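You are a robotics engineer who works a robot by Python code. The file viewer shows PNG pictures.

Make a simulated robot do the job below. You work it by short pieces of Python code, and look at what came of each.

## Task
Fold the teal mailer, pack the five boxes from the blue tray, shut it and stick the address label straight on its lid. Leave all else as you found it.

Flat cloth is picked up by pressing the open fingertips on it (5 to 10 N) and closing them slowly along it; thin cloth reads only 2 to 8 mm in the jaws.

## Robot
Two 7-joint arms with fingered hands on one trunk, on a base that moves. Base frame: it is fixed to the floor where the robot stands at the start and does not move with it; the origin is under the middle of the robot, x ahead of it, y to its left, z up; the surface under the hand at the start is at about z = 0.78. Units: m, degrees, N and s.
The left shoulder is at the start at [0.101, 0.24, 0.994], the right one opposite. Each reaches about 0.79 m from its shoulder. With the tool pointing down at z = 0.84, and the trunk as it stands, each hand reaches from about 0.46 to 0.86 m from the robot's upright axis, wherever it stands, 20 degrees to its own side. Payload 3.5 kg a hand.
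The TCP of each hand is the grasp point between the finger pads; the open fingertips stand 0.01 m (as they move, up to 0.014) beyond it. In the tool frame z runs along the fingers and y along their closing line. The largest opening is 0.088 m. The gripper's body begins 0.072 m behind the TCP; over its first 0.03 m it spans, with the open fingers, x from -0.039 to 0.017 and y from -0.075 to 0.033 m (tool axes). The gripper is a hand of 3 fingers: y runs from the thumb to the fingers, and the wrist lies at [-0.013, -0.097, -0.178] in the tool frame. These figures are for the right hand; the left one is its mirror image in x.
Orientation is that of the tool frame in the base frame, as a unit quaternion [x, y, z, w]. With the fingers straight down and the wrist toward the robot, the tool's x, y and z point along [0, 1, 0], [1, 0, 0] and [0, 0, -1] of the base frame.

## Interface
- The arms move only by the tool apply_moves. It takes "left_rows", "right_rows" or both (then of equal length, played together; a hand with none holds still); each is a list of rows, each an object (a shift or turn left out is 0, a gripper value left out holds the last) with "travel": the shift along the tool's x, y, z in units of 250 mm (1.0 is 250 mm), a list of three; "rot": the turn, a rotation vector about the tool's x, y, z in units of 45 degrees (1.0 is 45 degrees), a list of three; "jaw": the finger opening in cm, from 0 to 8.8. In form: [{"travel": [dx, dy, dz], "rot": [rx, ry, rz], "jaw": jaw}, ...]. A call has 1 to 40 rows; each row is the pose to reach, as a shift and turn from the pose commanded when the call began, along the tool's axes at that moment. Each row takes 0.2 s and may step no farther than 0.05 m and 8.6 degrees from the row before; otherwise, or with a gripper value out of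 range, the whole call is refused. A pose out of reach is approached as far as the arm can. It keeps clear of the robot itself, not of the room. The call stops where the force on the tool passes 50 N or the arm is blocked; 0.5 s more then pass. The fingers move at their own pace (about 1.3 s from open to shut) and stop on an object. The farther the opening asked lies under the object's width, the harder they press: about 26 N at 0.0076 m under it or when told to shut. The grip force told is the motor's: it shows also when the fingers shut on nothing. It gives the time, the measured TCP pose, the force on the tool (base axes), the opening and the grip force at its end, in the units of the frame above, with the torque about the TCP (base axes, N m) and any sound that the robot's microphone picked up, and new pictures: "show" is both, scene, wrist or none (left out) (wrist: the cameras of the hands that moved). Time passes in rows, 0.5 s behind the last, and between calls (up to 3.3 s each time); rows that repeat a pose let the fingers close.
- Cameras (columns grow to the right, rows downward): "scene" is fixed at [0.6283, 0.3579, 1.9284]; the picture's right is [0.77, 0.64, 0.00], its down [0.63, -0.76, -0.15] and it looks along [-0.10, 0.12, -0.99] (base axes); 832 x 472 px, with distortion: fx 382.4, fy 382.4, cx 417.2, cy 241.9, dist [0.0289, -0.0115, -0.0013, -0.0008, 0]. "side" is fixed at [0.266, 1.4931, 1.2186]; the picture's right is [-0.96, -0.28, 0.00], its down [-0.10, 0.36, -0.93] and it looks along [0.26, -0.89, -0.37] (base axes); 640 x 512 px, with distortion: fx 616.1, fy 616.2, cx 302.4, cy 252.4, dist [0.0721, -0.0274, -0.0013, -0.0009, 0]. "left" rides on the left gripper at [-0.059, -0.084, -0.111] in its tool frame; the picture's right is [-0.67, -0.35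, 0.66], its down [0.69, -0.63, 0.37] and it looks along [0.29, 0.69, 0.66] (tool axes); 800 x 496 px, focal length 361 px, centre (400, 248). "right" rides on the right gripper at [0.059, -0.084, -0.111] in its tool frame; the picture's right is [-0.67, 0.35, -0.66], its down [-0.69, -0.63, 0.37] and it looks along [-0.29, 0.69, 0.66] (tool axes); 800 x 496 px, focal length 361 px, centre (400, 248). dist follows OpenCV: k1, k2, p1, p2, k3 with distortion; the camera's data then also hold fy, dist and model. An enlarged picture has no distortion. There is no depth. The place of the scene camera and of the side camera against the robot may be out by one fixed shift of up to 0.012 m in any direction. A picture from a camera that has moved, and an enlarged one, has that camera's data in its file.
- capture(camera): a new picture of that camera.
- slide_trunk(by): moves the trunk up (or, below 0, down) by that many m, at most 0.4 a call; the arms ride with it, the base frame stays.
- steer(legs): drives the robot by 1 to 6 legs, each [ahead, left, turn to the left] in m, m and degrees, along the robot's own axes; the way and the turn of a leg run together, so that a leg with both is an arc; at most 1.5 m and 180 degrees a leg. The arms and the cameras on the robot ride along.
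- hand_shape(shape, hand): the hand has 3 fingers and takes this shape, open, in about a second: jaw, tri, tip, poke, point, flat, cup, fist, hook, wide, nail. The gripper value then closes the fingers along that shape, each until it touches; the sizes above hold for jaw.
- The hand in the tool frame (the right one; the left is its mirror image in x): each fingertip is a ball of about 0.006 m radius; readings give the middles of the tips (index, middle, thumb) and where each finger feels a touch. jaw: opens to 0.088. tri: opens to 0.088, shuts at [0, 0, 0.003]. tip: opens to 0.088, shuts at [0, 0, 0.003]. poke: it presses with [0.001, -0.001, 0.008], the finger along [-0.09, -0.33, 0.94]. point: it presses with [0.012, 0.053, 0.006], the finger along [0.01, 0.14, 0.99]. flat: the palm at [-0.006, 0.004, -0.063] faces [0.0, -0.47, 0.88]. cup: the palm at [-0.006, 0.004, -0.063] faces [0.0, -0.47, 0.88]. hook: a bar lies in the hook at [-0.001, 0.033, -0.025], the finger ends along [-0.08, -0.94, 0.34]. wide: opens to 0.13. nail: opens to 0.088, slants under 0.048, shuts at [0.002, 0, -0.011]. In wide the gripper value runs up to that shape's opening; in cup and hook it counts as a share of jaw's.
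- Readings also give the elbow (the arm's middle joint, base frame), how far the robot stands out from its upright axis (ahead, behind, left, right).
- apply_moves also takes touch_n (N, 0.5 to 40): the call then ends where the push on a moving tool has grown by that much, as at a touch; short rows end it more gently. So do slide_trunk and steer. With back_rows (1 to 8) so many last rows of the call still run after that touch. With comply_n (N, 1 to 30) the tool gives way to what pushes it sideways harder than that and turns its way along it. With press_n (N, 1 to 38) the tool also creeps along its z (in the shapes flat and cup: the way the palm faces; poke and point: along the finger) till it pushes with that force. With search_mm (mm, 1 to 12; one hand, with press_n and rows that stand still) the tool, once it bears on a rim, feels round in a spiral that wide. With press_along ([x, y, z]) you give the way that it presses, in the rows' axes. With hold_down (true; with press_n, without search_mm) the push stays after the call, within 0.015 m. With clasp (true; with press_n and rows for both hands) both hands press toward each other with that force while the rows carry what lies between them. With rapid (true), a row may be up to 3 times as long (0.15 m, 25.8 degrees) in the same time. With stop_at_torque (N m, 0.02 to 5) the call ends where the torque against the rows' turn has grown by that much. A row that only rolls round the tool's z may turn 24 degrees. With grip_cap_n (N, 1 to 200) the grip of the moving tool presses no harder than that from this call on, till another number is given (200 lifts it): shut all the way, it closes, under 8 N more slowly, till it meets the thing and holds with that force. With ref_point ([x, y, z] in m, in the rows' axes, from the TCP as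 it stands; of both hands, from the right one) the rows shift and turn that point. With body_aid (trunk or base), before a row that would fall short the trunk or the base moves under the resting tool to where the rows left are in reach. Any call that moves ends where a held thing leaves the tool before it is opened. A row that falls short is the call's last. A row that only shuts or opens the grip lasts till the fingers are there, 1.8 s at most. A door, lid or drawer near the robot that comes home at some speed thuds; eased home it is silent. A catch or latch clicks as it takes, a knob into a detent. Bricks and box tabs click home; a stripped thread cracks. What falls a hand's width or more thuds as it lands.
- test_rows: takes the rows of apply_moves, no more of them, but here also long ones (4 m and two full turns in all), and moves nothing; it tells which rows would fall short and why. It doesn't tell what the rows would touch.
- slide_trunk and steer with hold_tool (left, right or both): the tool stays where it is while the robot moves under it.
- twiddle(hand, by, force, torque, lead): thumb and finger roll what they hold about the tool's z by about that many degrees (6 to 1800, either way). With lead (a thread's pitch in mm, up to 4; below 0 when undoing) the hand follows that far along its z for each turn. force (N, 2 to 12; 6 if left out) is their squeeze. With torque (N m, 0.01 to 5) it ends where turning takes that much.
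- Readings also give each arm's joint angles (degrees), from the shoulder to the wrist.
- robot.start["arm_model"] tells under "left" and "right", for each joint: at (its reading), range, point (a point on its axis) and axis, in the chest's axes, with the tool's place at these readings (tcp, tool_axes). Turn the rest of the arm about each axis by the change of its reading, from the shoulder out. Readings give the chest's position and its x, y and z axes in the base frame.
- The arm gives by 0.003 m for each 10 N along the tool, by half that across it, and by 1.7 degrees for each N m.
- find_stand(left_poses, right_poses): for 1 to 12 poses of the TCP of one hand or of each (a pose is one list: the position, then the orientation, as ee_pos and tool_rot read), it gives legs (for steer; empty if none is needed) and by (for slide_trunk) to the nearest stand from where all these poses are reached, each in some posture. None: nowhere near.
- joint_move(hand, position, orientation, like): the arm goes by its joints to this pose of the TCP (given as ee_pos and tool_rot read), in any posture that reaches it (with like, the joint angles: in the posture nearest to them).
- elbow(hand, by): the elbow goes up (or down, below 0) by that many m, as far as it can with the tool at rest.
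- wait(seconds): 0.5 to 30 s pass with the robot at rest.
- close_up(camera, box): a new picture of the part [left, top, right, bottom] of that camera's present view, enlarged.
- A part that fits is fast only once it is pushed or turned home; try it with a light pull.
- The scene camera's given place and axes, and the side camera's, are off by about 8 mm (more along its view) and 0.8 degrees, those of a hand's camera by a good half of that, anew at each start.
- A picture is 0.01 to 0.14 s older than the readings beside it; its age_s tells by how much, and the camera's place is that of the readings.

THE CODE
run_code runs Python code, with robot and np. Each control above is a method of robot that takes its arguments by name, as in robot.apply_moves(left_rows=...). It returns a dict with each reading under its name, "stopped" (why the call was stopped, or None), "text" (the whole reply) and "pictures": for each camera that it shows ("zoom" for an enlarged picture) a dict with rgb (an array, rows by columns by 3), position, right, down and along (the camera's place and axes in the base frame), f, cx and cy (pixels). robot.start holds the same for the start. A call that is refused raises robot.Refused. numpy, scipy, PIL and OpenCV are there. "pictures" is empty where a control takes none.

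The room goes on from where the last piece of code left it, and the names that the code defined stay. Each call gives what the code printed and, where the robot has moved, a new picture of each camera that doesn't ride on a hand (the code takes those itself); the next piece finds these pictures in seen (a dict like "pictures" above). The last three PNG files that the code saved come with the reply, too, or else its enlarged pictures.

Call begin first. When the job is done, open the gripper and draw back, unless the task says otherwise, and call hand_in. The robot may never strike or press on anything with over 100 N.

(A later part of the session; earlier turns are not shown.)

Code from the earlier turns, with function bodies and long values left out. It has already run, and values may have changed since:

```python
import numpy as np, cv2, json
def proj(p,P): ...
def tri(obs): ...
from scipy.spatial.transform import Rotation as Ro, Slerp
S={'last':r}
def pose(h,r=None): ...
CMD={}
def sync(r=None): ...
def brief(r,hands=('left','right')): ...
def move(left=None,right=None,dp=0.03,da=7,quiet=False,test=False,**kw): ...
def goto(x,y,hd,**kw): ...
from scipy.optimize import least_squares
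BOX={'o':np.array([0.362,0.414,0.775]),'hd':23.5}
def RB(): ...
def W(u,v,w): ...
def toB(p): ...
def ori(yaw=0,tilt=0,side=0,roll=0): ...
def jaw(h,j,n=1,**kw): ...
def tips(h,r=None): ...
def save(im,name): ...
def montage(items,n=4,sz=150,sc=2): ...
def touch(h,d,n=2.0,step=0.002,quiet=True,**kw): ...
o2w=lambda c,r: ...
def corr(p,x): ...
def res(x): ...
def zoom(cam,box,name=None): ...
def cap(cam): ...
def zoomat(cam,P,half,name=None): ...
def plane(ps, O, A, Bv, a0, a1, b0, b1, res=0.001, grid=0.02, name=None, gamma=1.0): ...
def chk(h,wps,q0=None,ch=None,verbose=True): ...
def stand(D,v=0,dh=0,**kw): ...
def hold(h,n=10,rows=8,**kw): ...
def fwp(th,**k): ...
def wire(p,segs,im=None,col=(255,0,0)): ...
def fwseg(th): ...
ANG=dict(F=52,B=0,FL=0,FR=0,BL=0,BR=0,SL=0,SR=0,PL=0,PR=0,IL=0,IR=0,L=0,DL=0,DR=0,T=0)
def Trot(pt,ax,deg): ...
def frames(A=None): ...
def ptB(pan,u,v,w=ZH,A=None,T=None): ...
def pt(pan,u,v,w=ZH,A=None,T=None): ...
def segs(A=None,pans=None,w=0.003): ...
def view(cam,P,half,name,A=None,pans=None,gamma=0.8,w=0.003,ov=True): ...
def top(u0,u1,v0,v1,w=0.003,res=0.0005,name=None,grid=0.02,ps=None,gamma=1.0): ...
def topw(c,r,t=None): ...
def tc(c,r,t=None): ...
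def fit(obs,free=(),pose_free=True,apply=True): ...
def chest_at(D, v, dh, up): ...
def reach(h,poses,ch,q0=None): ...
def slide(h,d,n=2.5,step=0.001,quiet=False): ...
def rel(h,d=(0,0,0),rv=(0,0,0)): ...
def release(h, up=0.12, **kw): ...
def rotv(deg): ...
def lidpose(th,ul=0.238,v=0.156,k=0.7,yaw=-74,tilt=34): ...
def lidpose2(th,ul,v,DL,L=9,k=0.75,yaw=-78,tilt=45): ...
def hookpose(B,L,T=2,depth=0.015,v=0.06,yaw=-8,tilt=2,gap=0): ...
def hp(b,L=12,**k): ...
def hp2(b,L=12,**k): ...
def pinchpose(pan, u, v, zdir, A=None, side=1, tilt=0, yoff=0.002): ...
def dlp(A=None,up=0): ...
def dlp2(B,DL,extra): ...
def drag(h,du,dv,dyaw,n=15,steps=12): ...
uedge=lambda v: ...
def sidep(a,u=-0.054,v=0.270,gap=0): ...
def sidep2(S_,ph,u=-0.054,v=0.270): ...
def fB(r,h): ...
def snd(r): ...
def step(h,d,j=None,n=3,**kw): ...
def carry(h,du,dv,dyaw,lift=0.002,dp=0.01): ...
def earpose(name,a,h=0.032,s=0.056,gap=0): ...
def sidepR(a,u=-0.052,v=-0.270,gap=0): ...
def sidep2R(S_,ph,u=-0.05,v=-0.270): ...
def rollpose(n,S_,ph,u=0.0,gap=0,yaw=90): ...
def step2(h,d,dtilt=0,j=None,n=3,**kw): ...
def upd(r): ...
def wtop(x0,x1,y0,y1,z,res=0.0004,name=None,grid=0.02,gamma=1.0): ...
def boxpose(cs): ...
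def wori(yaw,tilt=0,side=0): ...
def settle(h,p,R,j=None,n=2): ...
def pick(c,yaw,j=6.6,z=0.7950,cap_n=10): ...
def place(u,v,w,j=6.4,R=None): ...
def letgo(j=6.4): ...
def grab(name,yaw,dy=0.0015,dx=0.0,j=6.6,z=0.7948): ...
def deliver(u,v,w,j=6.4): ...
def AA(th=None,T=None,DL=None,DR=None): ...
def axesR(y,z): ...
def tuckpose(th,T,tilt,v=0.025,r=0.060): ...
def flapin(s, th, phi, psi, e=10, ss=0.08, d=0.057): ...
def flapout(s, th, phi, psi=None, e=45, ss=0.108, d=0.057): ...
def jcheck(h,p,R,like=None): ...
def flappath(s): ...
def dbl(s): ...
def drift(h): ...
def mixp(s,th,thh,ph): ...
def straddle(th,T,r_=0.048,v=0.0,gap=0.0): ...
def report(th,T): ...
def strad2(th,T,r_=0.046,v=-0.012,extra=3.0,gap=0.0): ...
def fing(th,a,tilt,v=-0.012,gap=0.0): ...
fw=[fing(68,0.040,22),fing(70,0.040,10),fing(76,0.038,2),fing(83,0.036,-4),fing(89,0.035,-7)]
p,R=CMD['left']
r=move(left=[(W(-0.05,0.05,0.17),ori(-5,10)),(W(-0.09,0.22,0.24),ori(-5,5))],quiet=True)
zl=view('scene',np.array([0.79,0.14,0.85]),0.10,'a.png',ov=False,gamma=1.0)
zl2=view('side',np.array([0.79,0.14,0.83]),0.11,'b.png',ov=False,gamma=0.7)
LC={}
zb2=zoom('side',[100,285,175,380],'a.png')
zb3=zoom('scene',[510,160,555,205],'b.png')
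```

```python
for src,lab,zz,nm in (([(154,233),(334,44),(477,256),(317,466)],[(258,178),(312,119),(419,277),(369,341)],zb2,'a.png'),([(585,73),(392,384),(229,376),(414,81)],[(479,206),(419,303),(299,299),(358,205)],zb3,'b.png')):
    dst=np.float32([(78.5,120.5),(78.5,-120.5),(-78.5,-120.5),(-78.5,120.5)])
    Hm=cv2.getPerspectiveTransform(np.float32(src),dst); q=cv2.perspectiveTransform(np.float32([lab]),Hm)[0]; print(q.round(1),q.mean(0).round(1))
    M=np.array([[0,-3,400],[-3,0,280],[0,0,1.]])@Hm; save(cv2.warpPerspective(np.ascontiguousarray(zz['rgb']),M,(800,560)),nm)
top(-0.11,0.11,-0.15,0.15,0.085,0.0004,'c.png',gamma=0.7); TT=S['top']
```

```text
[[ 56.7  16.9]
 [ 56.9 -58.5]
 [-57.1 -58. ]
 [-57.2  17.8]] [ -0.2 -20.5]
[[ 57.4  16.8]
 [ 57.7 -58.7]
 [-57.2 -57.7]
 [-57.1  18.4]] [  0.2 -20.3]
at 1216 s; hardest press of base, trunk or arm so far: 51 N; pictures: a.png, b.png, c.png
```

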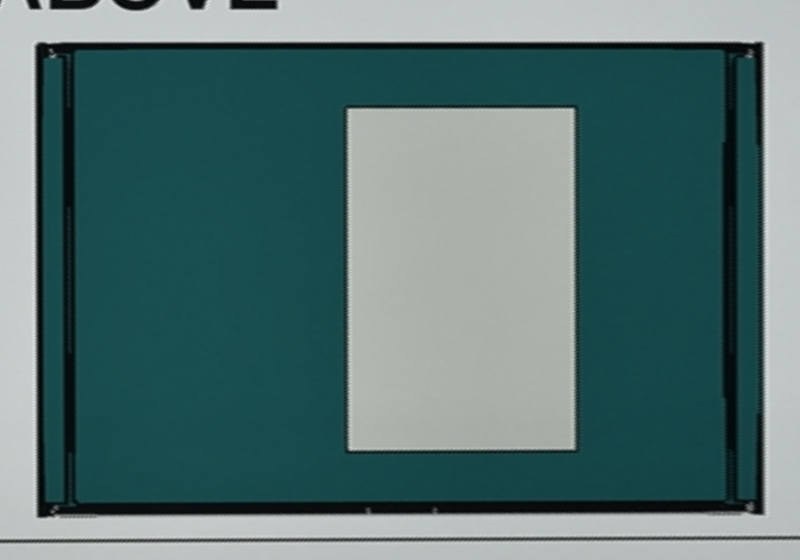

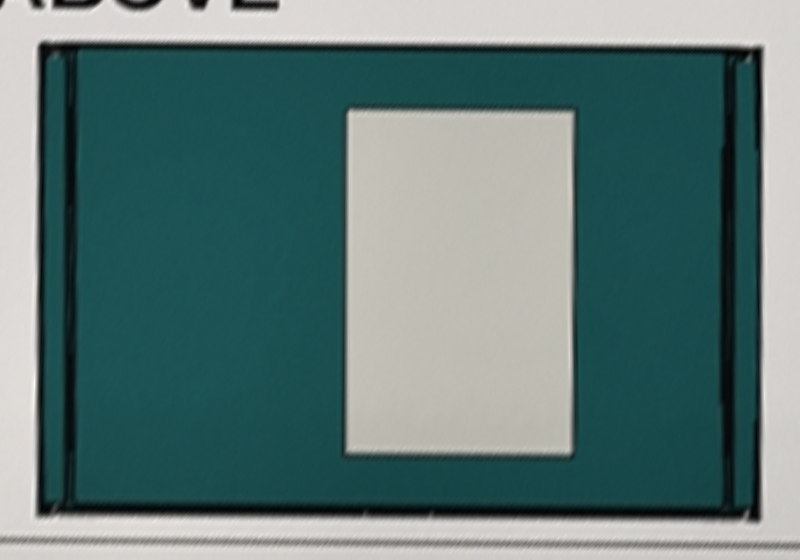

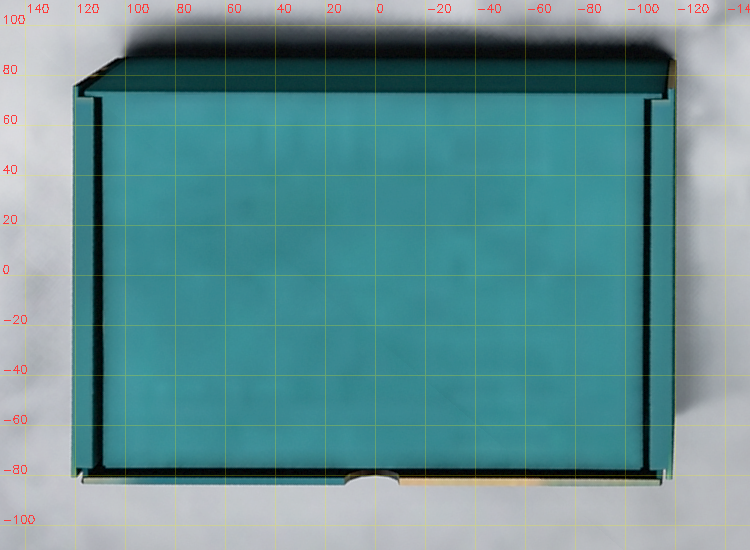

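```python
S['top']=TT; ANG.update(AA(91,89))
fit([(tc(83,482),'F',(-159.5,116,1.5)),(tc(661,482),'F',(-159.5,-116,1.5)),(tc(72,476),'SL',(-78,202.5,0)),(tc(671,477),'SR',(-78,-202.5,0)),(tc(74,86),'SL',(78,202.5,0)),(tc(85,92),'B',(160.5,116,0)),(tc(667,94),'B',(160.5,-116,0))],free=['F','B'])
ANG.update(AA(91,89)); print(BOX)
def labR(hd,pitch):
    Q=Ro.from_euler('z',hd,degrees=True)*Ro.from_euler('y',pitch,degrees=True)
    y=np.array([0,0,-1.]); z=np.array([1.,0,0]); return Q*Ro.from_matrix(np.stack([np.cross(y,z),y,z],1))
def chest_w(x,y,hd,up=0.175):
    b=toB(np.array([x,y,0.78])); return chest_at(-b[0],b[1],hd-BOX['hd'],up)
PG=np.array([0.758,0.1605,0.8553])
for x,y,hd in ((-0.07,0.36,0),(-0.08,0.42,0),(-0.06,0.30,0)):
    print(x,y,hd); reach('right',[(PG+[-0.15,0,0.08],labR(0,10)),(PG+[-0.05,0,0],labR(0,2)),(PG,labR(0,2))],chest_w(x,y,hd),q0=[50,50,-30,90,60,-50,-120])
for D,v,dh in ((0.60,0.05,0),(0.62,0.12,0),(0.58,0.0,10)):
    print(D,v,dh); ch=chest_at(D,v,dh,0.175)
    reach('right',[(W(-0.05,-0.02,0.125),labR(BOX['hd'],20)),(W(-0.10,-0.02,0.125),labR(BOX['hd'],20))],ch,q0=[50,50,-30,90,60,-50,-120]); reach('left',[(W(0.047,-0.02,0.1),ori(-90,0))],ch)
```

```text
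shift [-2.6  1.  -0.3] hd -9.61 {'F': np.float64(87.6), 'B': np.float64(92.1)} res [ 0.3  0.5 -0.8  0.   0.3  0.  -1.2  0.4  0.4 -0.1  0.3 -0.1  0.7 -0.8]
{'o': array([0.41118787, 0.53712969, 0.78      ]), 'hd': np.float64(-9.613950081499647)}
-0.07 0.36 0
   right [65, 47, -40, 98, 65, -95, -100] elbow [-0.05 -0.59  0.21] err 0
   right [67, 34, -44, 64, 41, -61, -118] elbow [-0.04 -0.52  0.18] err 0
   right [78, 25, -46, 37, 45, -46, -133] elbow [-0.02 -0.46  0.21] err 0
-0.08 0.42 0
   right [63, 55, -38, 96, 67, -87, -109] elbow [-0.08 -0.57  0.22] err 0
   right [66, 38, -41, 61, 46, -55, -128] elbow [-0.06 -0.49  0.19] err 0
   right [78, 28, -43, 29, 53, -40, -148] elbow [-0.04 -0.41  0.22] err 0
-0.06 0.3 0
   right [68, 39, -41, 98, 63, -103, -92] elbow [-0.02 -0.6   0.2 ] err 0
   right [70, 28, -47, 65, 38, -66, -110] elbow [-0.02 -0.54  0.18] err 0
   right [79, 21, -49, 38, 41, -51, -122] elbow [-0.01 -0.49  0.21] err 0
0.6 0.05 0
   right [67, 32, -47, 114, 83, -133, -60] elbow [-0.25 -0.27  0.18] err 0
   right [67, 34, -51, 124, 91, -142, -45] elbow [-0.25 -0.28  0.18] err 0
   left [102, 1, -27, 5, 104, -88, -49] elbow [-0.22  0.16  0.31] err 0.0095
0.62 0.12 0
   right [64, 45, -45, 116, 81, -120, -73] elbow [-0.29 -0.26  0.19] err 0
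   right [63, 48, -47, 127, 86, -126, -61] elbow [-0.3  -0.28  0.2 ] err 0
   left [93, 0, -31, 26, 96, -84, -33] elbow [-0.24  0.25  0.26] err 0.0502
0.58 0.0 10
   right [64, 35, -47, 122, 94, -149, -38] elbow [-0.18 -0.27  0.17] err 0
   right [70, 38, -56, 131, 105, -154, -19] elbow [-0.17 -0.28  0.2 ] err 0
   left [103, -5, -19, 5, 96, -91, -50] elbow [-0.24  0.15  0.31] err 0.0189
at 1216 s; hardest press of base, trunk or arm so far: 51 N; pictures: none, as the robot has not moved
```

```python
sync()
r=move(left=[(W(-0.14,0.27,0.24),ori(0,5))],quiet=True)
r=goto(-0.065,0.37,0); brief(r)
def wR(y,z):
    y=np.array(y,float); z=np.array(z,float); y/=np.linalg.norm(y); z-=y*(z@y); z/=np.linalg.norm(z); return Ro.from_matrix(np.stack([np.cross(y,z),y,z],1))
wr=[(np.array([0.56,0.15,0.98]),wR([0,1,-0.2],[0.7,0,-0.7]),4.0),(np.array([0.60,0.16,0.96]),wR([-0.3,0.7,-0.7],[0.9,0,-0.35])),(PG+[-0.12,0,0.05],labR(0,8))]
move(right=wr+[(PG+[-0.05,0,0],labR(0,2)),(PG,labR(0,2))],test=True); chk('right',wr+[(PG+[-0.05,0,0],labR(0,2)),(PG,labR(0,2))])
```

```text
[-0.0643, 0.3613, -0.2] None
left: p=[0.4234, 0.6158, 1.0209] F=[0.2, 0.4, -0.7] w=0.0546 g=0.1 q=[51.9, 77.8, -12.4, 127.6, 102.4, -99.8, 72.6]
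right: p=[0.5027, 0.09, 0.9821] F=[0.0, -0.4, -0.3] w=0.0096 g=0.1 q=[69.4, 76.1, -40.3, 95.1, 122.6, -79.5, 5.8]
every row is in reach
right fingertips at the last pose, as now bent (base frame): [[0.76, 0.156, 0.845], [0.76, 0.17, 0.845], [0.76, 0.161, 0.866]]
   right [66, 63, -35, 101, 97, -71, -44] elbow [-0.07 -0.65  0.27] err 0
   right [67, 57, -38, 94, 91, -73, -88] elbow [-0.06 -0.63  0.25] err 0
   right [70, 49, -53, 90, 59, -79, -100] elbow [-0.04 -0.58  0.23] err 0
   right [71, 38, -56, 65, 45, -57, -111] elbow [-0.03 -0.53  0.21] err 0
   right [80, 27, -58, 37, 51, -43, -128] elbow [-0.02 -0.46  0.23] err 0
right margin 35 err 0
at 1220 s; hardest press of base, trunk or arm so far: 51 N; pictures: scene, side
```

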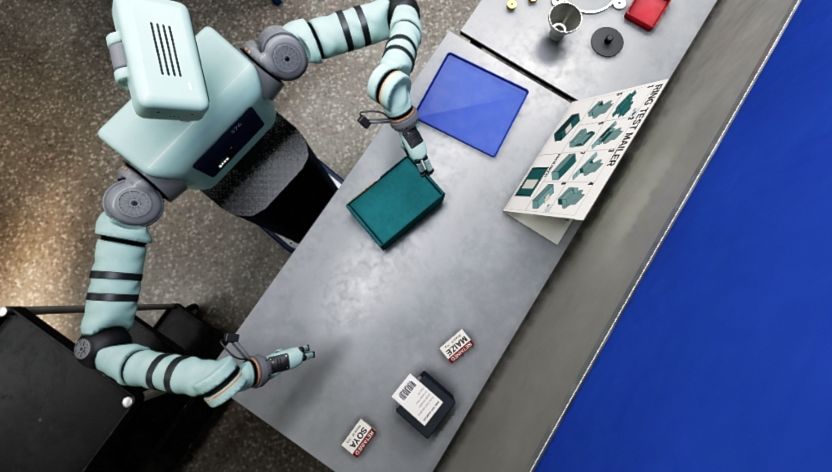

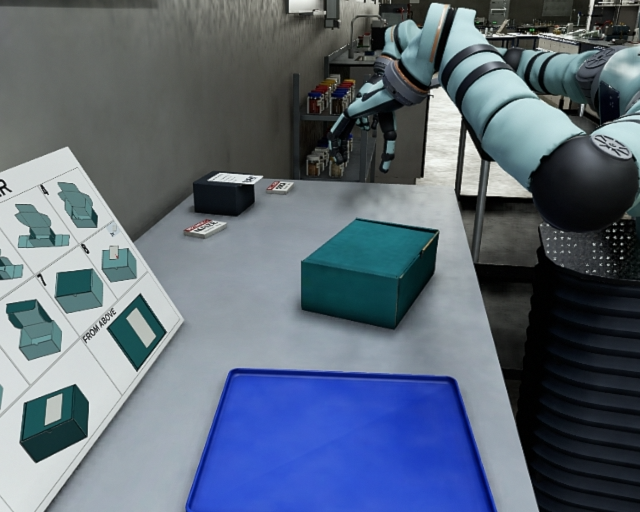

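```python
r=move(right=wr,quiet=True)
RG=labR(0,2)
r=move(right=[(PG+[-0.05,0,0.0],RG,2.4)],dp=0.015); settle('right',PG+[-0.03,0,0],RG); settle('right',PG+[-0.03,0,0],RG)
print(pose('right')[0],tips('right').round(4))
view('side',np.array([0.75,0.16,0.85]),0.09,'a.png',ov=False,gamma=0.7)
view('scene',np.array([0.76,0.16,0.855]),0.10,'b.png',ov=False,gamma=1)
pr=cap('right'); save(pr['rgb'],'c.png'); print({k:proj(pr,v)[0].round() for k,v in LC.items()})
```

```text
right: p=[0.7088, 0.1617, 0.8546] F=[0.3, 0.7, 0.5] w=0.0231 g=0.0 q=[71.2, 38.6, -56.7, 66.4, 44.4, -56.9, -109.6]
  > right joints allow a turn about the tool's z of: [150.0, -120.0]
[0.7281 0.1595 0.8557] [[0.7304 0.1535 0.8374]
 [0.7305 0.1685 0.839 ]
 [0.732  0.1594 0.8733]]
{'FL': array([412., 375.]), 'FR': array([293., 272.]), 'BR': array([206., 333.]), 'BL': array([298., 403.])}
at 1230 s; hardest press of base, trunk or arm so far: 51 N; pictures: scene, side, a.png, b.png, c.png
```

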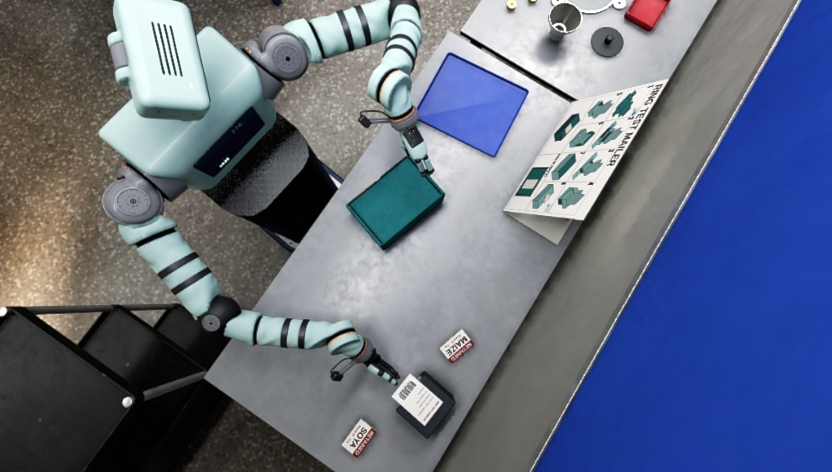

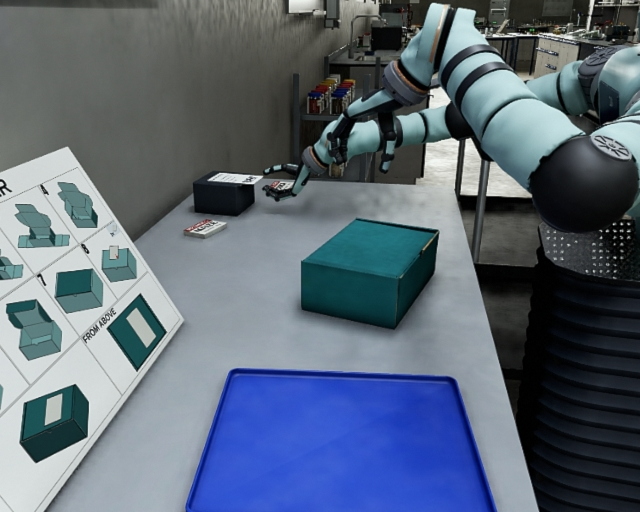

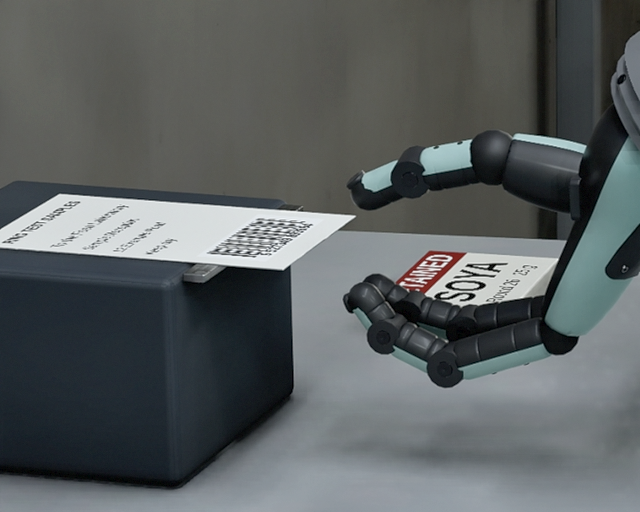

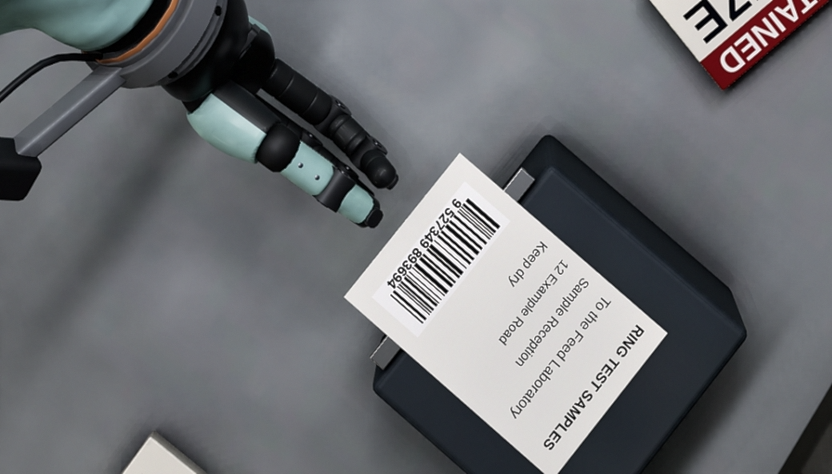

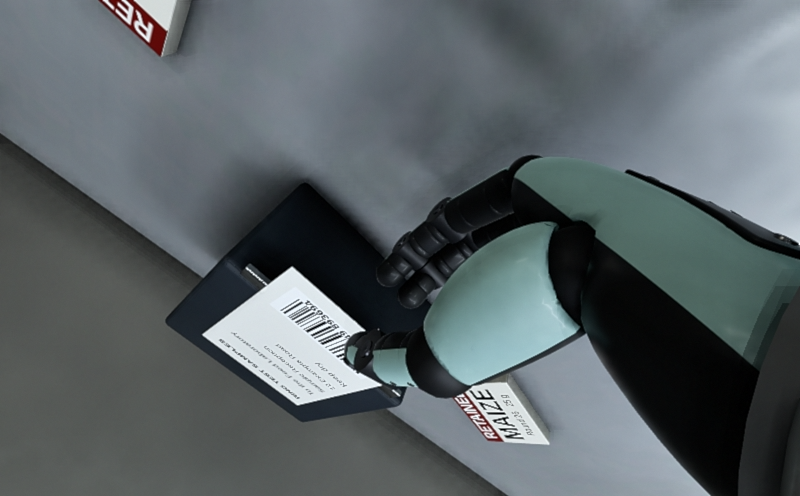

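```python
z=zoomat('side',np.array([0.75,0.16,0.85]),0.09); print([proj(z,t)[0].round() for t in tips('right')])
r=move(right=(PG,RG),dp=0.004,touch_n=2); settle('right',PG,RG); print(pose('right')[0])
r=jaw('right',1.0,2)
view('side',np.array([0.77,0.16,0.85]),0.06,'a.png',ov=False,gamma=0.7); print(tips('right').round(4))
r=jaw('right',0,3,grip_cap_n=14); brief(r,('right',)); print(tips('right').round(4))
view('side',np.array([0.77,0.16,0.85]),0.06,'b.png',ov=False,gamma=0.7)
view('right',np.array([0.78,0.16,0.855]),0.07,'c.png',ov=False,gamma=0.8)
```

```text
[array([382., 290.]), array([367., 297.]), array([370., 194.])]
right: p=[0.7605, 0.1616, 0.8561] F=[0.0, 0.2, 0.2] w=0.023 g=0.1 q=[79.2, 28.6, -58.3, 40.1, 50.5, -44.4, -126.1]
  > right joints allow a turn about the tool's z of: [60.0, -40.0]
[0.7588 0.1608 0.8566]
[[0.7603 0.1562 0.8452]
 [0.7608 0.1696 0.8451]
 [0.7624 0.1607 0.8684]]
right: p=[0.7587, 0.1607, 0.8565] F=[0.6, 0.5, -0.5] w=0.0001 g=13.9 q=[79.0, 29.0, -58.2, 41.0, 50.3, -45.0, -125.5]
  > left_mean force: [0.06, 0.11, 0.34]
  > right_mean force: [-0.2, 0.0, -0.06]
  > right_touch: [[0.005, 0.0004, 0.0024], [-0.0083, -0.0006, 0.0021], [-0.0005, 0.0004, 0.0021]]
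  > right joints allow a turn about the tool's z of: [60.0, -40.0]
[[0.7614 0.1563 0.8533]
 [0.7611 0.1691 0.8525]
 [0.7611 0.1612 0.8612]]
at 1237 s; hardest press of base, trunk or arm so far: 51 N; pictures: scene, side, a.png, b.png, c.png
```

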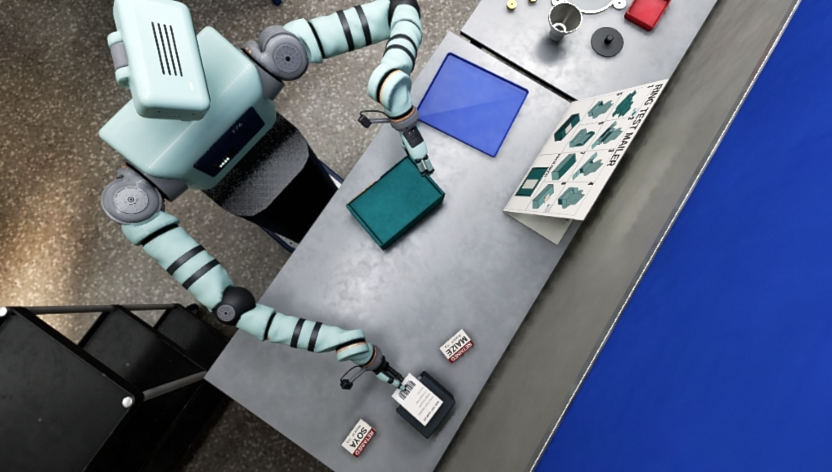

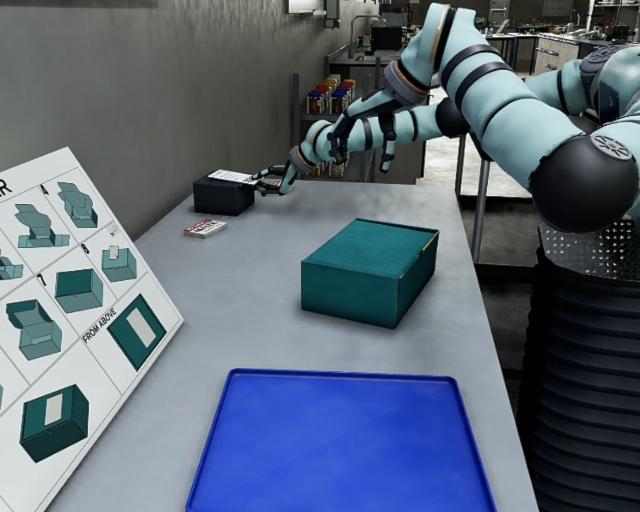

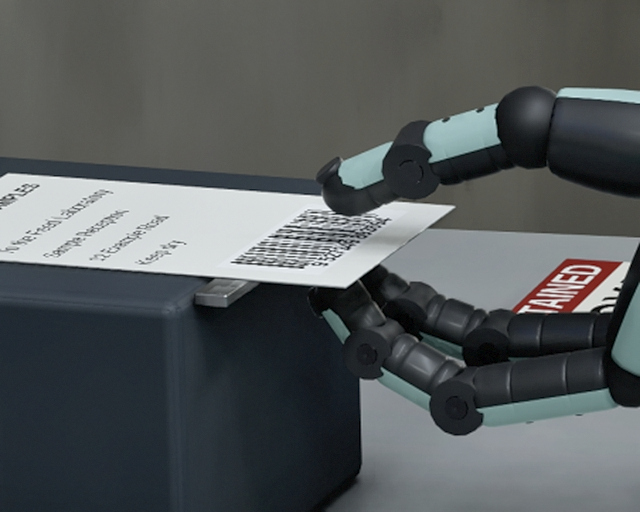

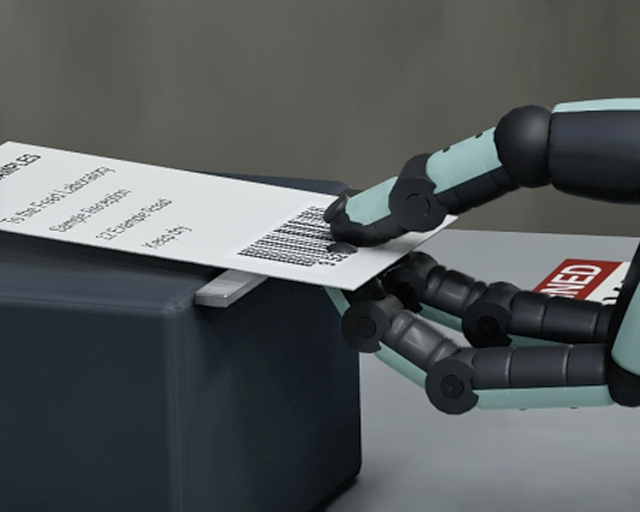

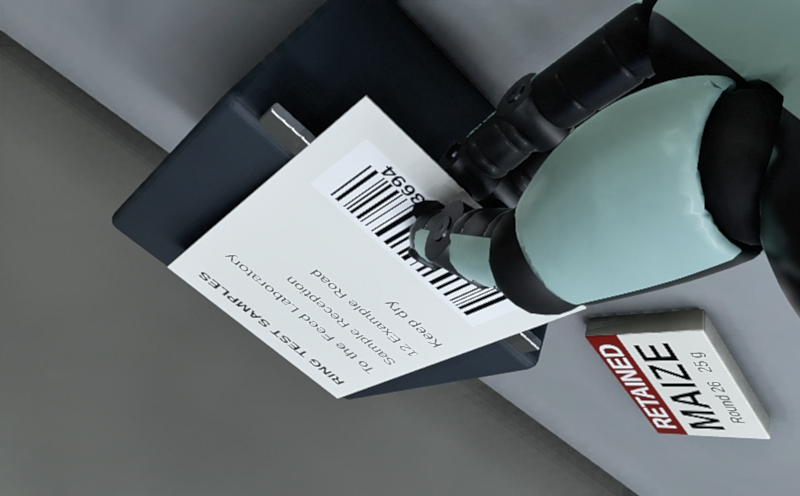

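```python
p,R=CMD['right']
r=move(right=[(p+[-0.005,0,0.012],R)],dp=0.003,touch_n=4)
if not r['stopped']:
    r=move(right=[(p+[-0.05,0,0.05],R),(p+[-0.14,0.04,0.07],R)],dp=0.012)
p,R=pose('right'); c=p+R.apply([0,0,0.045])
zs=view('side',c,0.085,'a.png',ov=False,gamma=0.9)
zt=view('scene',c,0.085,'b.png',ov=False,gamma=1)
zr=cap('right'); save(zr['rgb'],'c.png')
```

```text
right: p=[0.7536, 0.1615, 0.8675] F=[0.6, 0.4, -0.2] w=0.0001 g=14.3 q=[78.5, 31.4, -57.7, 46.4, 50.3, -48.6, -122.7]
  > right_touch: [[0.004, 0.0014, 0.0033], [-0.0093, -0.0001, 0.0014], [-0.0007, -0.0002, 0.0027]]
  > right joints allow a turn about the tool's z of: [70.0, -60.0]
right: p=[0.6181, 0.2018, 0.9263] F=[-0.7, 0.3, 0.5] w=0.0001 g=14.1 q=[70.2, 46.9, -54.0, 98.5, 52.6, -85.7, -89.5]
  > right_touch: [[0.0035, 0.0016, 0.0032], [-0.0092, 0.0003, 0.003], [-0.0005, 0.0001, 0.0016]]
  > right joints allow a turn about the tool's z of: [360.0, -200.0]
at 1242 s; hardest press of base, trunk or arm so far: 51 N; pictures: scene, side, a.png, b.png, c.png
```

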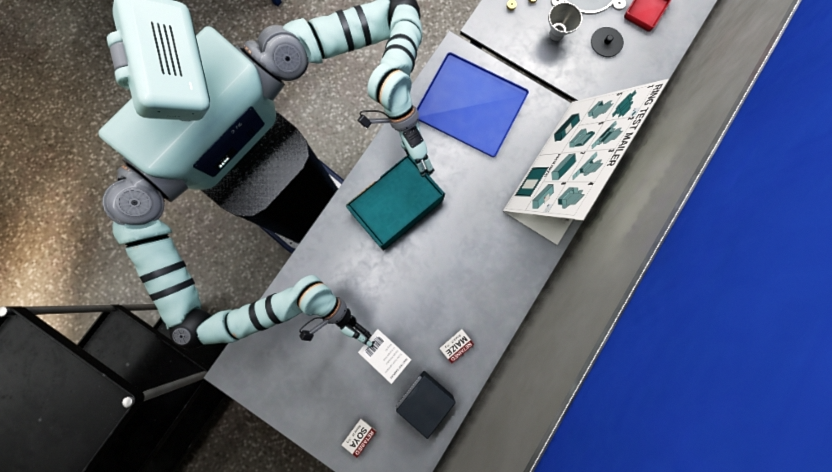

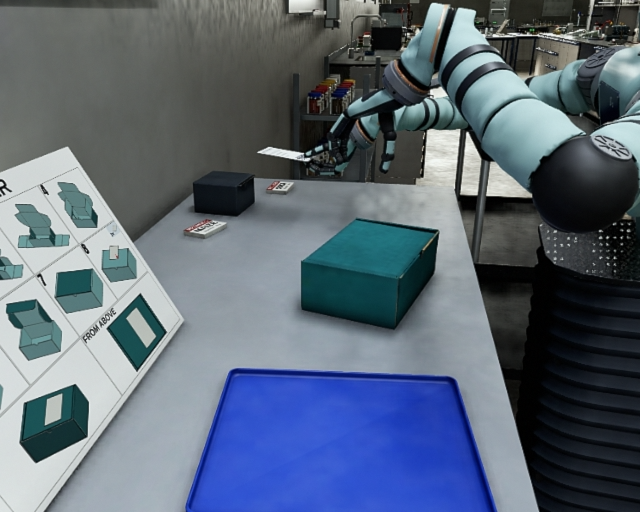

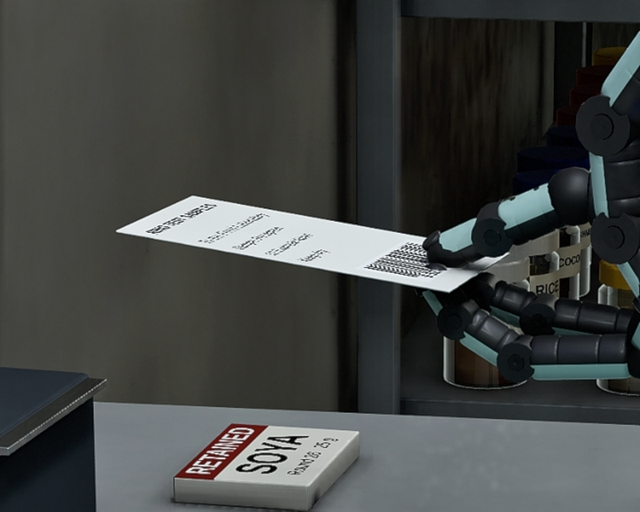

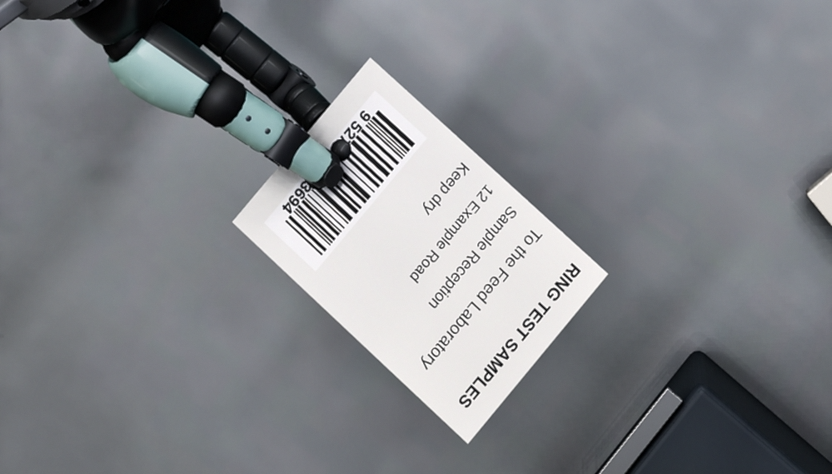

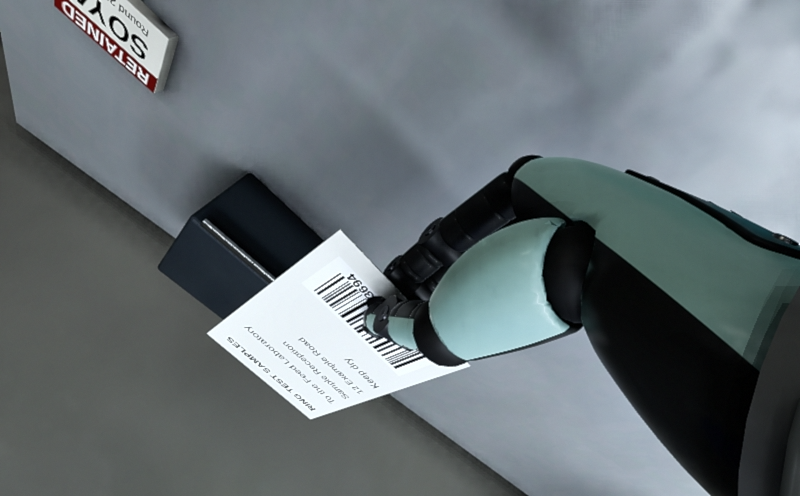

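```python
LM={'FL':(-0.0571,0.038,0),'FR':(-0.0571,-0.038,0),'BR':(0.0571,-0.038,0),'BL':(0.0571,0.038,0)}
def fitlab(obs,c0,R0):
    def f(x):
        Rr=R0*Ro.from_rotvec(x[3:]); e=[]
        for z,k,u,v in obs:
            P=c0+x[:3]+Rr.apply(LM[k]); d=(P-z['position'])@z['along']; e+=list((proj(z,P)[0]-[u,v])*d/z['f']*1000)
        return e
    o=least_squares(f,np.zeros(6),x_scale=[1e-3]*3+[1e-2]*3); print('res',np.round(o.fun,1)); return c0+o.x[:3],R0*Ro.from_rotvec(o.x[3:])
obs=[(zt,'FL',370,58),(zt,'FR',233,221),(zt,'BR',468,443),(zt,'BL',608,273),(zs,'FL',447,292),(zs,'BR',192,196),(zs,'BL',117,231)]
cl,Rl=fitlab(obs,c,Ro.identity()); print(cl,Rl.as_euler('ZYX',degrees=True))
p,R=pose('right'); LH=(R.inv().apply(cl-p),R.inv()*Rl); print(LH[0])
def labpose(beta,du=0,dv=0,dw=0,dyaw=0,roll=0):
    # hand pose with the label's far edge on the lid, the label inclined by beta
    Rl=RB()*Ro.from_euler('ZYX',[dyaw,beta,roll],degrees=True); E=W(0.0571+du,-0.0204+dv,0.0855+dw); cl=E-Rl.apply([0.0571,0,0])
    R=Rl*LH[1].inv(); return (cl-R.apply(LH[0]),R)
def underside(w):
    # lowest places of the two fingers under the label (tool y,z,radius), height over the lid
    out=[]
    for y,z,rr in ((0.005,0.003,0.008),(0.016,-0.008,0.007),(0.029,-0.028,0.008),(0.022,-0.064,0.009)):
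        b=toB(w[0]+w[1].apply([0,y,z])); out.append((round(b[0]*1000),round((b[2]-rr-0.085)*1000,1)))
    return out
for b in (12,15,18,22): print(b,toB(labpose(b)[0]).round(4),underside(labpose(b)))
for D,v,dh in ((0.57,0.06,-8),(0.58,0.10,-8),(0.56,0.08,0)):
    ch=chest_at(D,v,dh,0.175); p_=W(-D,v,0); print(D,v,dh,'edge dist',round((np.array([0.205,0.736])-p_[:2])@[np.cos(np.radians(6.8)),np.sin(np.radians(6.8))],3))
    w=labpose(15); reach('right',[(w[0]+[0,0,0.05],w[1]),w,(w[0]+RB().apply([-0.06,0,0]),w[1])],ch,q0=[50,50,-30,90,60,-50,-120]); reach('left',[(W(0.047,-0.02,0.1),ori(-70,0)),(W(0.047,-0.02,0.1),ori(-90,0,-12))],ch)
```

```text
res [ 0.6 -0.1  0.1  0.3  0.4  0.1  0.4  0.4  0.9 -0.   0.6  0.   0.2  0. ]
[0.66538639 0.20111651 0.93052041] [-0.68603696 -6.40919942  2.62898967]
[ 0.00074599 -0.00596523  0.04709715]
12 [-0.045  -0.0202  0.1083] [(-44, np.float64(9.6)), (-58, np.float64(4.1)), (-81, np.float64(-2.0)), (-113, np.float64(16.2))]
15 [-0.0436 -0.0202  0.1136] [(-43, np.float64(14.8)), (-57, np.float64(10.2)), (-81, np.float64(5.2)), (-111, np.float64(25.0))]
18 [-0.042  -0.0202  0.1188] [(-42, np.float64(20.0)), (-56, np.float64(16.1)), (-80, np.float64(12.4)), (-109, np.float64(33.8))]
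22 [-0.0394 -0.0202  0.1257] [(-39, np.float64(26.8)), (-54, np.float64(24.0)), (-78, np.float64(22.0)), (-106, np.float64(45.3))]
0.57 0.06 -8 edge dist 0.349
   right [80, 28, -53, 110, 96, -134, -59] elbow [-0.23 -0.27  0.23] err 0
   right [72, 26, -53, 109, 85, -130, -64] elbow [-0.24 -0.27  0.19] err 0
   right [73, 28, -58, 122, 94, -139, -47] elbow [-0.25 -0.28  0.19] err 0
   left [76, 27, -40, 71, 93, -83, 8] elbow [-0.16  0.29  0.21] err 0
   left [87, 18, -37, 37, 119, -100, -19] elbow [-0.15  0.23  0.25] err 0
0.58 0.1 -8 edge dist 0.347
   right [78, 35, -51, 112, 95, -129, -66] elbow [-0.25 -0.26  0.23] err 0
   right [71, 33, -52, 111, 84, -125, -71] elbow [-0.27 -0.26  0.19] err 0
   right [70, 36, -56, 124, 91, -133, -55] elbow [-0.27 -0.28  0.19] err 0
   left [81, 20, -40, 60, 90, -81, 5] elbow [-0.16  0.28  0.22] err 0
   left [93, 8, -21, 19, 103, -100, -27] elbow [-0.17  0.21  0.28] err 0.0128
0.56 0.08 0 edge dist 0.333
   right [76, 43, -51, 123, 103, -136, -50] elbow [-0.2  -0.28  0.24] err 0
   right [67, 40, -51, 122, 91, -133, -56] elbow [-0.21 -0.28  0.19] err 0
   right [70, 43, -58, 134, 99, -140, -38] elbow [-0.21 -0.28  0.21] err 0
   left [84, 12, -41, 56, 91, -81, 2] elbow [-0.18  0.27  0.23] err 0
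   left [91, -2, -5, 25, 87, -105, -24] elbow [-0.18  0.21  0.26] err 0.0149
at 1242 s; hardest press of base, trunk or arm so far: 51 N; pictures: none, as the robot has not moved
```

```python
p,R=CMD['right']
r=move(right=[(np.array([0.52,0.23,1.0]),labR(0,15))],dp=0.015,da=4,quiet=True)
r=stand(0.57,0.08,-8); brief(r)
w=labpose(18,dw=0.03)
wr=[(w[0]+[0,0,0.04],w[1]),w]
t=move(right=wr+[labpose(18),(labpose(18)[0]+RB().apply([-0.06,0,0]),w[1])],test=True)
if 'every row' in t['text']:
    r=move(right=wr,dp=0.015,da=4); settle('right',*w)
    p,R=pose('right'); c=p+R.apply(LH[0])
    zs=view('side',c,0.085,'a.png',ov=False,gamma=0.9)
    zt=view('scene',W(0,0,0.1),0.13,'b.png',ov=True,gamma=1,pans=['L','SL','SR','F'])
    zr=cap('right'); save(zr['rgb'],'c.png')
    for z in (zs,zt): print({k:proj(z,c+(R*LH[1]).apply(m))[0].round().tolist() for k,m in LM.items()})
```

```text
[-0.1368, 0.7145, -17.0] None
left: p=[0.4025, 0.8141, 1.0204] F=[-1.4, 0.3, 1.1] w=0.0546 g=0.1 q=[52.0, 77.9, -12.5, 127.7, 102.5, -99.8, 72.7]
right: p=[0.383, 0.4152, 0.9986] F=[-0.2, 0.3, -0.5] w=0.0001 g=13.8 q=[82.3, 52.0, -52.7, 115.6, 90.5, -115.3, -68.6]
  > right_touch: [[0.004, 0.0013, 0.0035], [-0.0084, 0.0, 0.002], [-0.0005, 0.0005, 0.0023]]
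every row is in reach
right fingertips at the last pose, as now bent (base frame): [[0.308, 0.531, 0.894], [0.31, 0.544, 0.893], [0.311, 0.536, 0.901]]
right: p=[0.3673, 0.5267, 0.9292] F=[-0.6, -0.4, 0.1] w=0.0001 g=14.1 q=[85.5, 36.6, -62.1, 110.2, 96.4, -118.2, -64.1]
  > right_touch: [[0.0032, 0.0019, 0.0032], [-0.0102, -0.0002, 0.0036], [-0.0008, 0.0002, 0.0023]]
  > right joints allow a turn about the tool's z of: [150.0, -200.0]
{'FL': [453.0, 260.0], 'FR': [520.0, 198.0], 'BR': [212.0, 256.0], 'BL': [129.0, 318.0]}
{'FL': [378.0, 124.0], 'FR': [266.0, 214.0], 'BR': [403.0, 382.0], 'BL': [511.0, 292.0]}
at 1251 s; hardest press of base, trunk or arm so far: 51 N; pictures: scene, side, a.png, b.png, c.png
```

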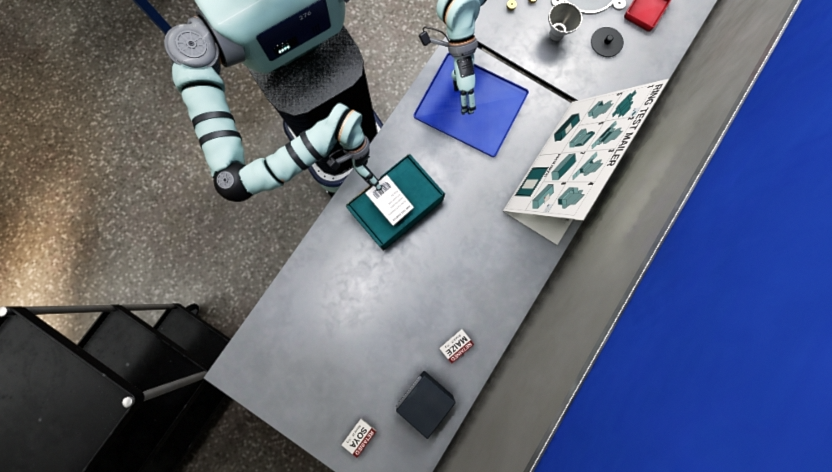

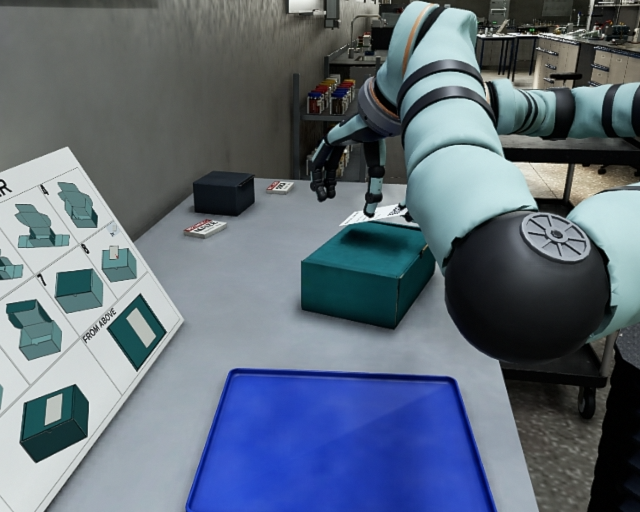

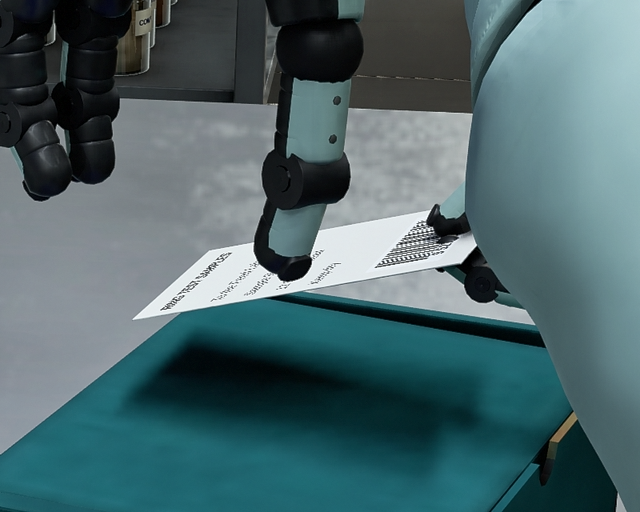

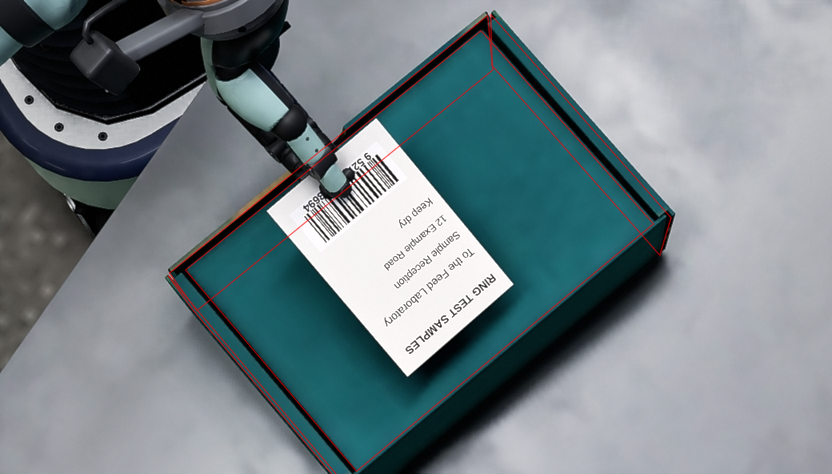

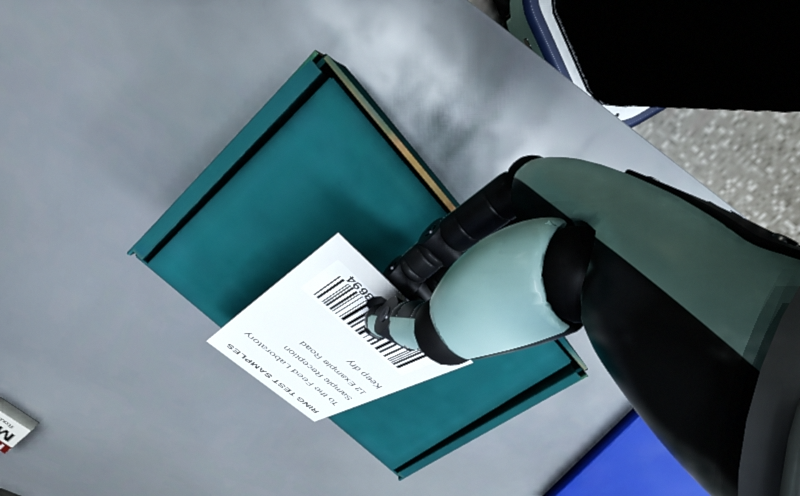

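```python
obs=[(zt,'FL',379,118),(zt,'FR',267,208),(zt,'BR',408,376),(zt,'BL',513,285),(zs,'BR',212,250),(zs,'BL',133,320),(zs,'FL',460,264)]
def updlab(obs):
    global LH
    p,R=pose('right'); cl,Rl=fitlab(obs,p+R.apply(LH[0]),R*LH[1])
    print('label ypr in box',(RB().inv()*Rl).as_euler('ZYX',degrees=True).round(2),{k:(toB(cl+Rl.apply(m))*1000).round(1).tolist() for k,m in LM.items()})
    LH=(R.inv().apply(cl-p),R.inv()*Rl)
updlab(obs)
w=labpose(18,dw=0.006)
RL=ori(-75,0)
wl=[(W(0.02,0.16,0.20),ori(-50,0),2.2),(W(0.047,0.075,0.135),RL)]
move(left=wl+[(W(0.047,-0.02,0.13),RL),(W(0.047,-0.02,0.095),RL)],test=True)
r=move(left=wl,quiet=True); settle('right',*w); settle('right',*w)
p,R=pose('right'); c=p+R.apply(LH[0])
zs=view('side',c,0.085,'a.png',ov=False,gamma=0.9)
zt=view('scene',W(0,0,0.09),0.13,'b.png',ov=False,gamma=1)
zr=cap('right'); save(zr['rgb'],'c.png')
for z in (zs,zt): print({k:proj(z,c+(R*LH[1]).apply(m))[0].round().tolist() for k,m in LM.items()})
print(S['last']['left_fingertips'])
```

```text
res [-0.6 -0.3  0.5  0.2 -0.8 -0.4 -0.1 -0.2 -0.5  0.  -0.4  0.  -0.4  0.1]
label ypr in box [ 0.55 17.44 -1.84] {'FL': [-53.2, 19.3, 149.1], 'FR': [-51.7, -56.6, 151.4], 'BR': [57.2, -55.6, 117.2], 'BL': [55.8, 20.4, 114.9]}
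every row is in reach
left fingertips at the last pose, as now bent (base frame): [[0.452, 0.475, 0.873], [0.466, 0.477, 0.872], [0.451, 0.543, 0.873]]
{'FL': [449.0, 265.0], 'FR': [515.0, 197.0], 'BR': [207.0, 252.0], 'BL': [125.0, 319.0]}
{'FL': [381.0, 131.0], 'FR': [271.0, 220.0], 'BR': [406.0, 385.0], 'BL': [512.0, 296.0]}
[[-0.0045, 0.0176, 0.003], [0.0086, 0.0161, 0.0031], [-0.0003, -0.0183, 0.0034]]
at 1256 s; hardest press of base, trunk or arm so far: 51 N; pictures: scene, side, a.png, b.png, c.png
```

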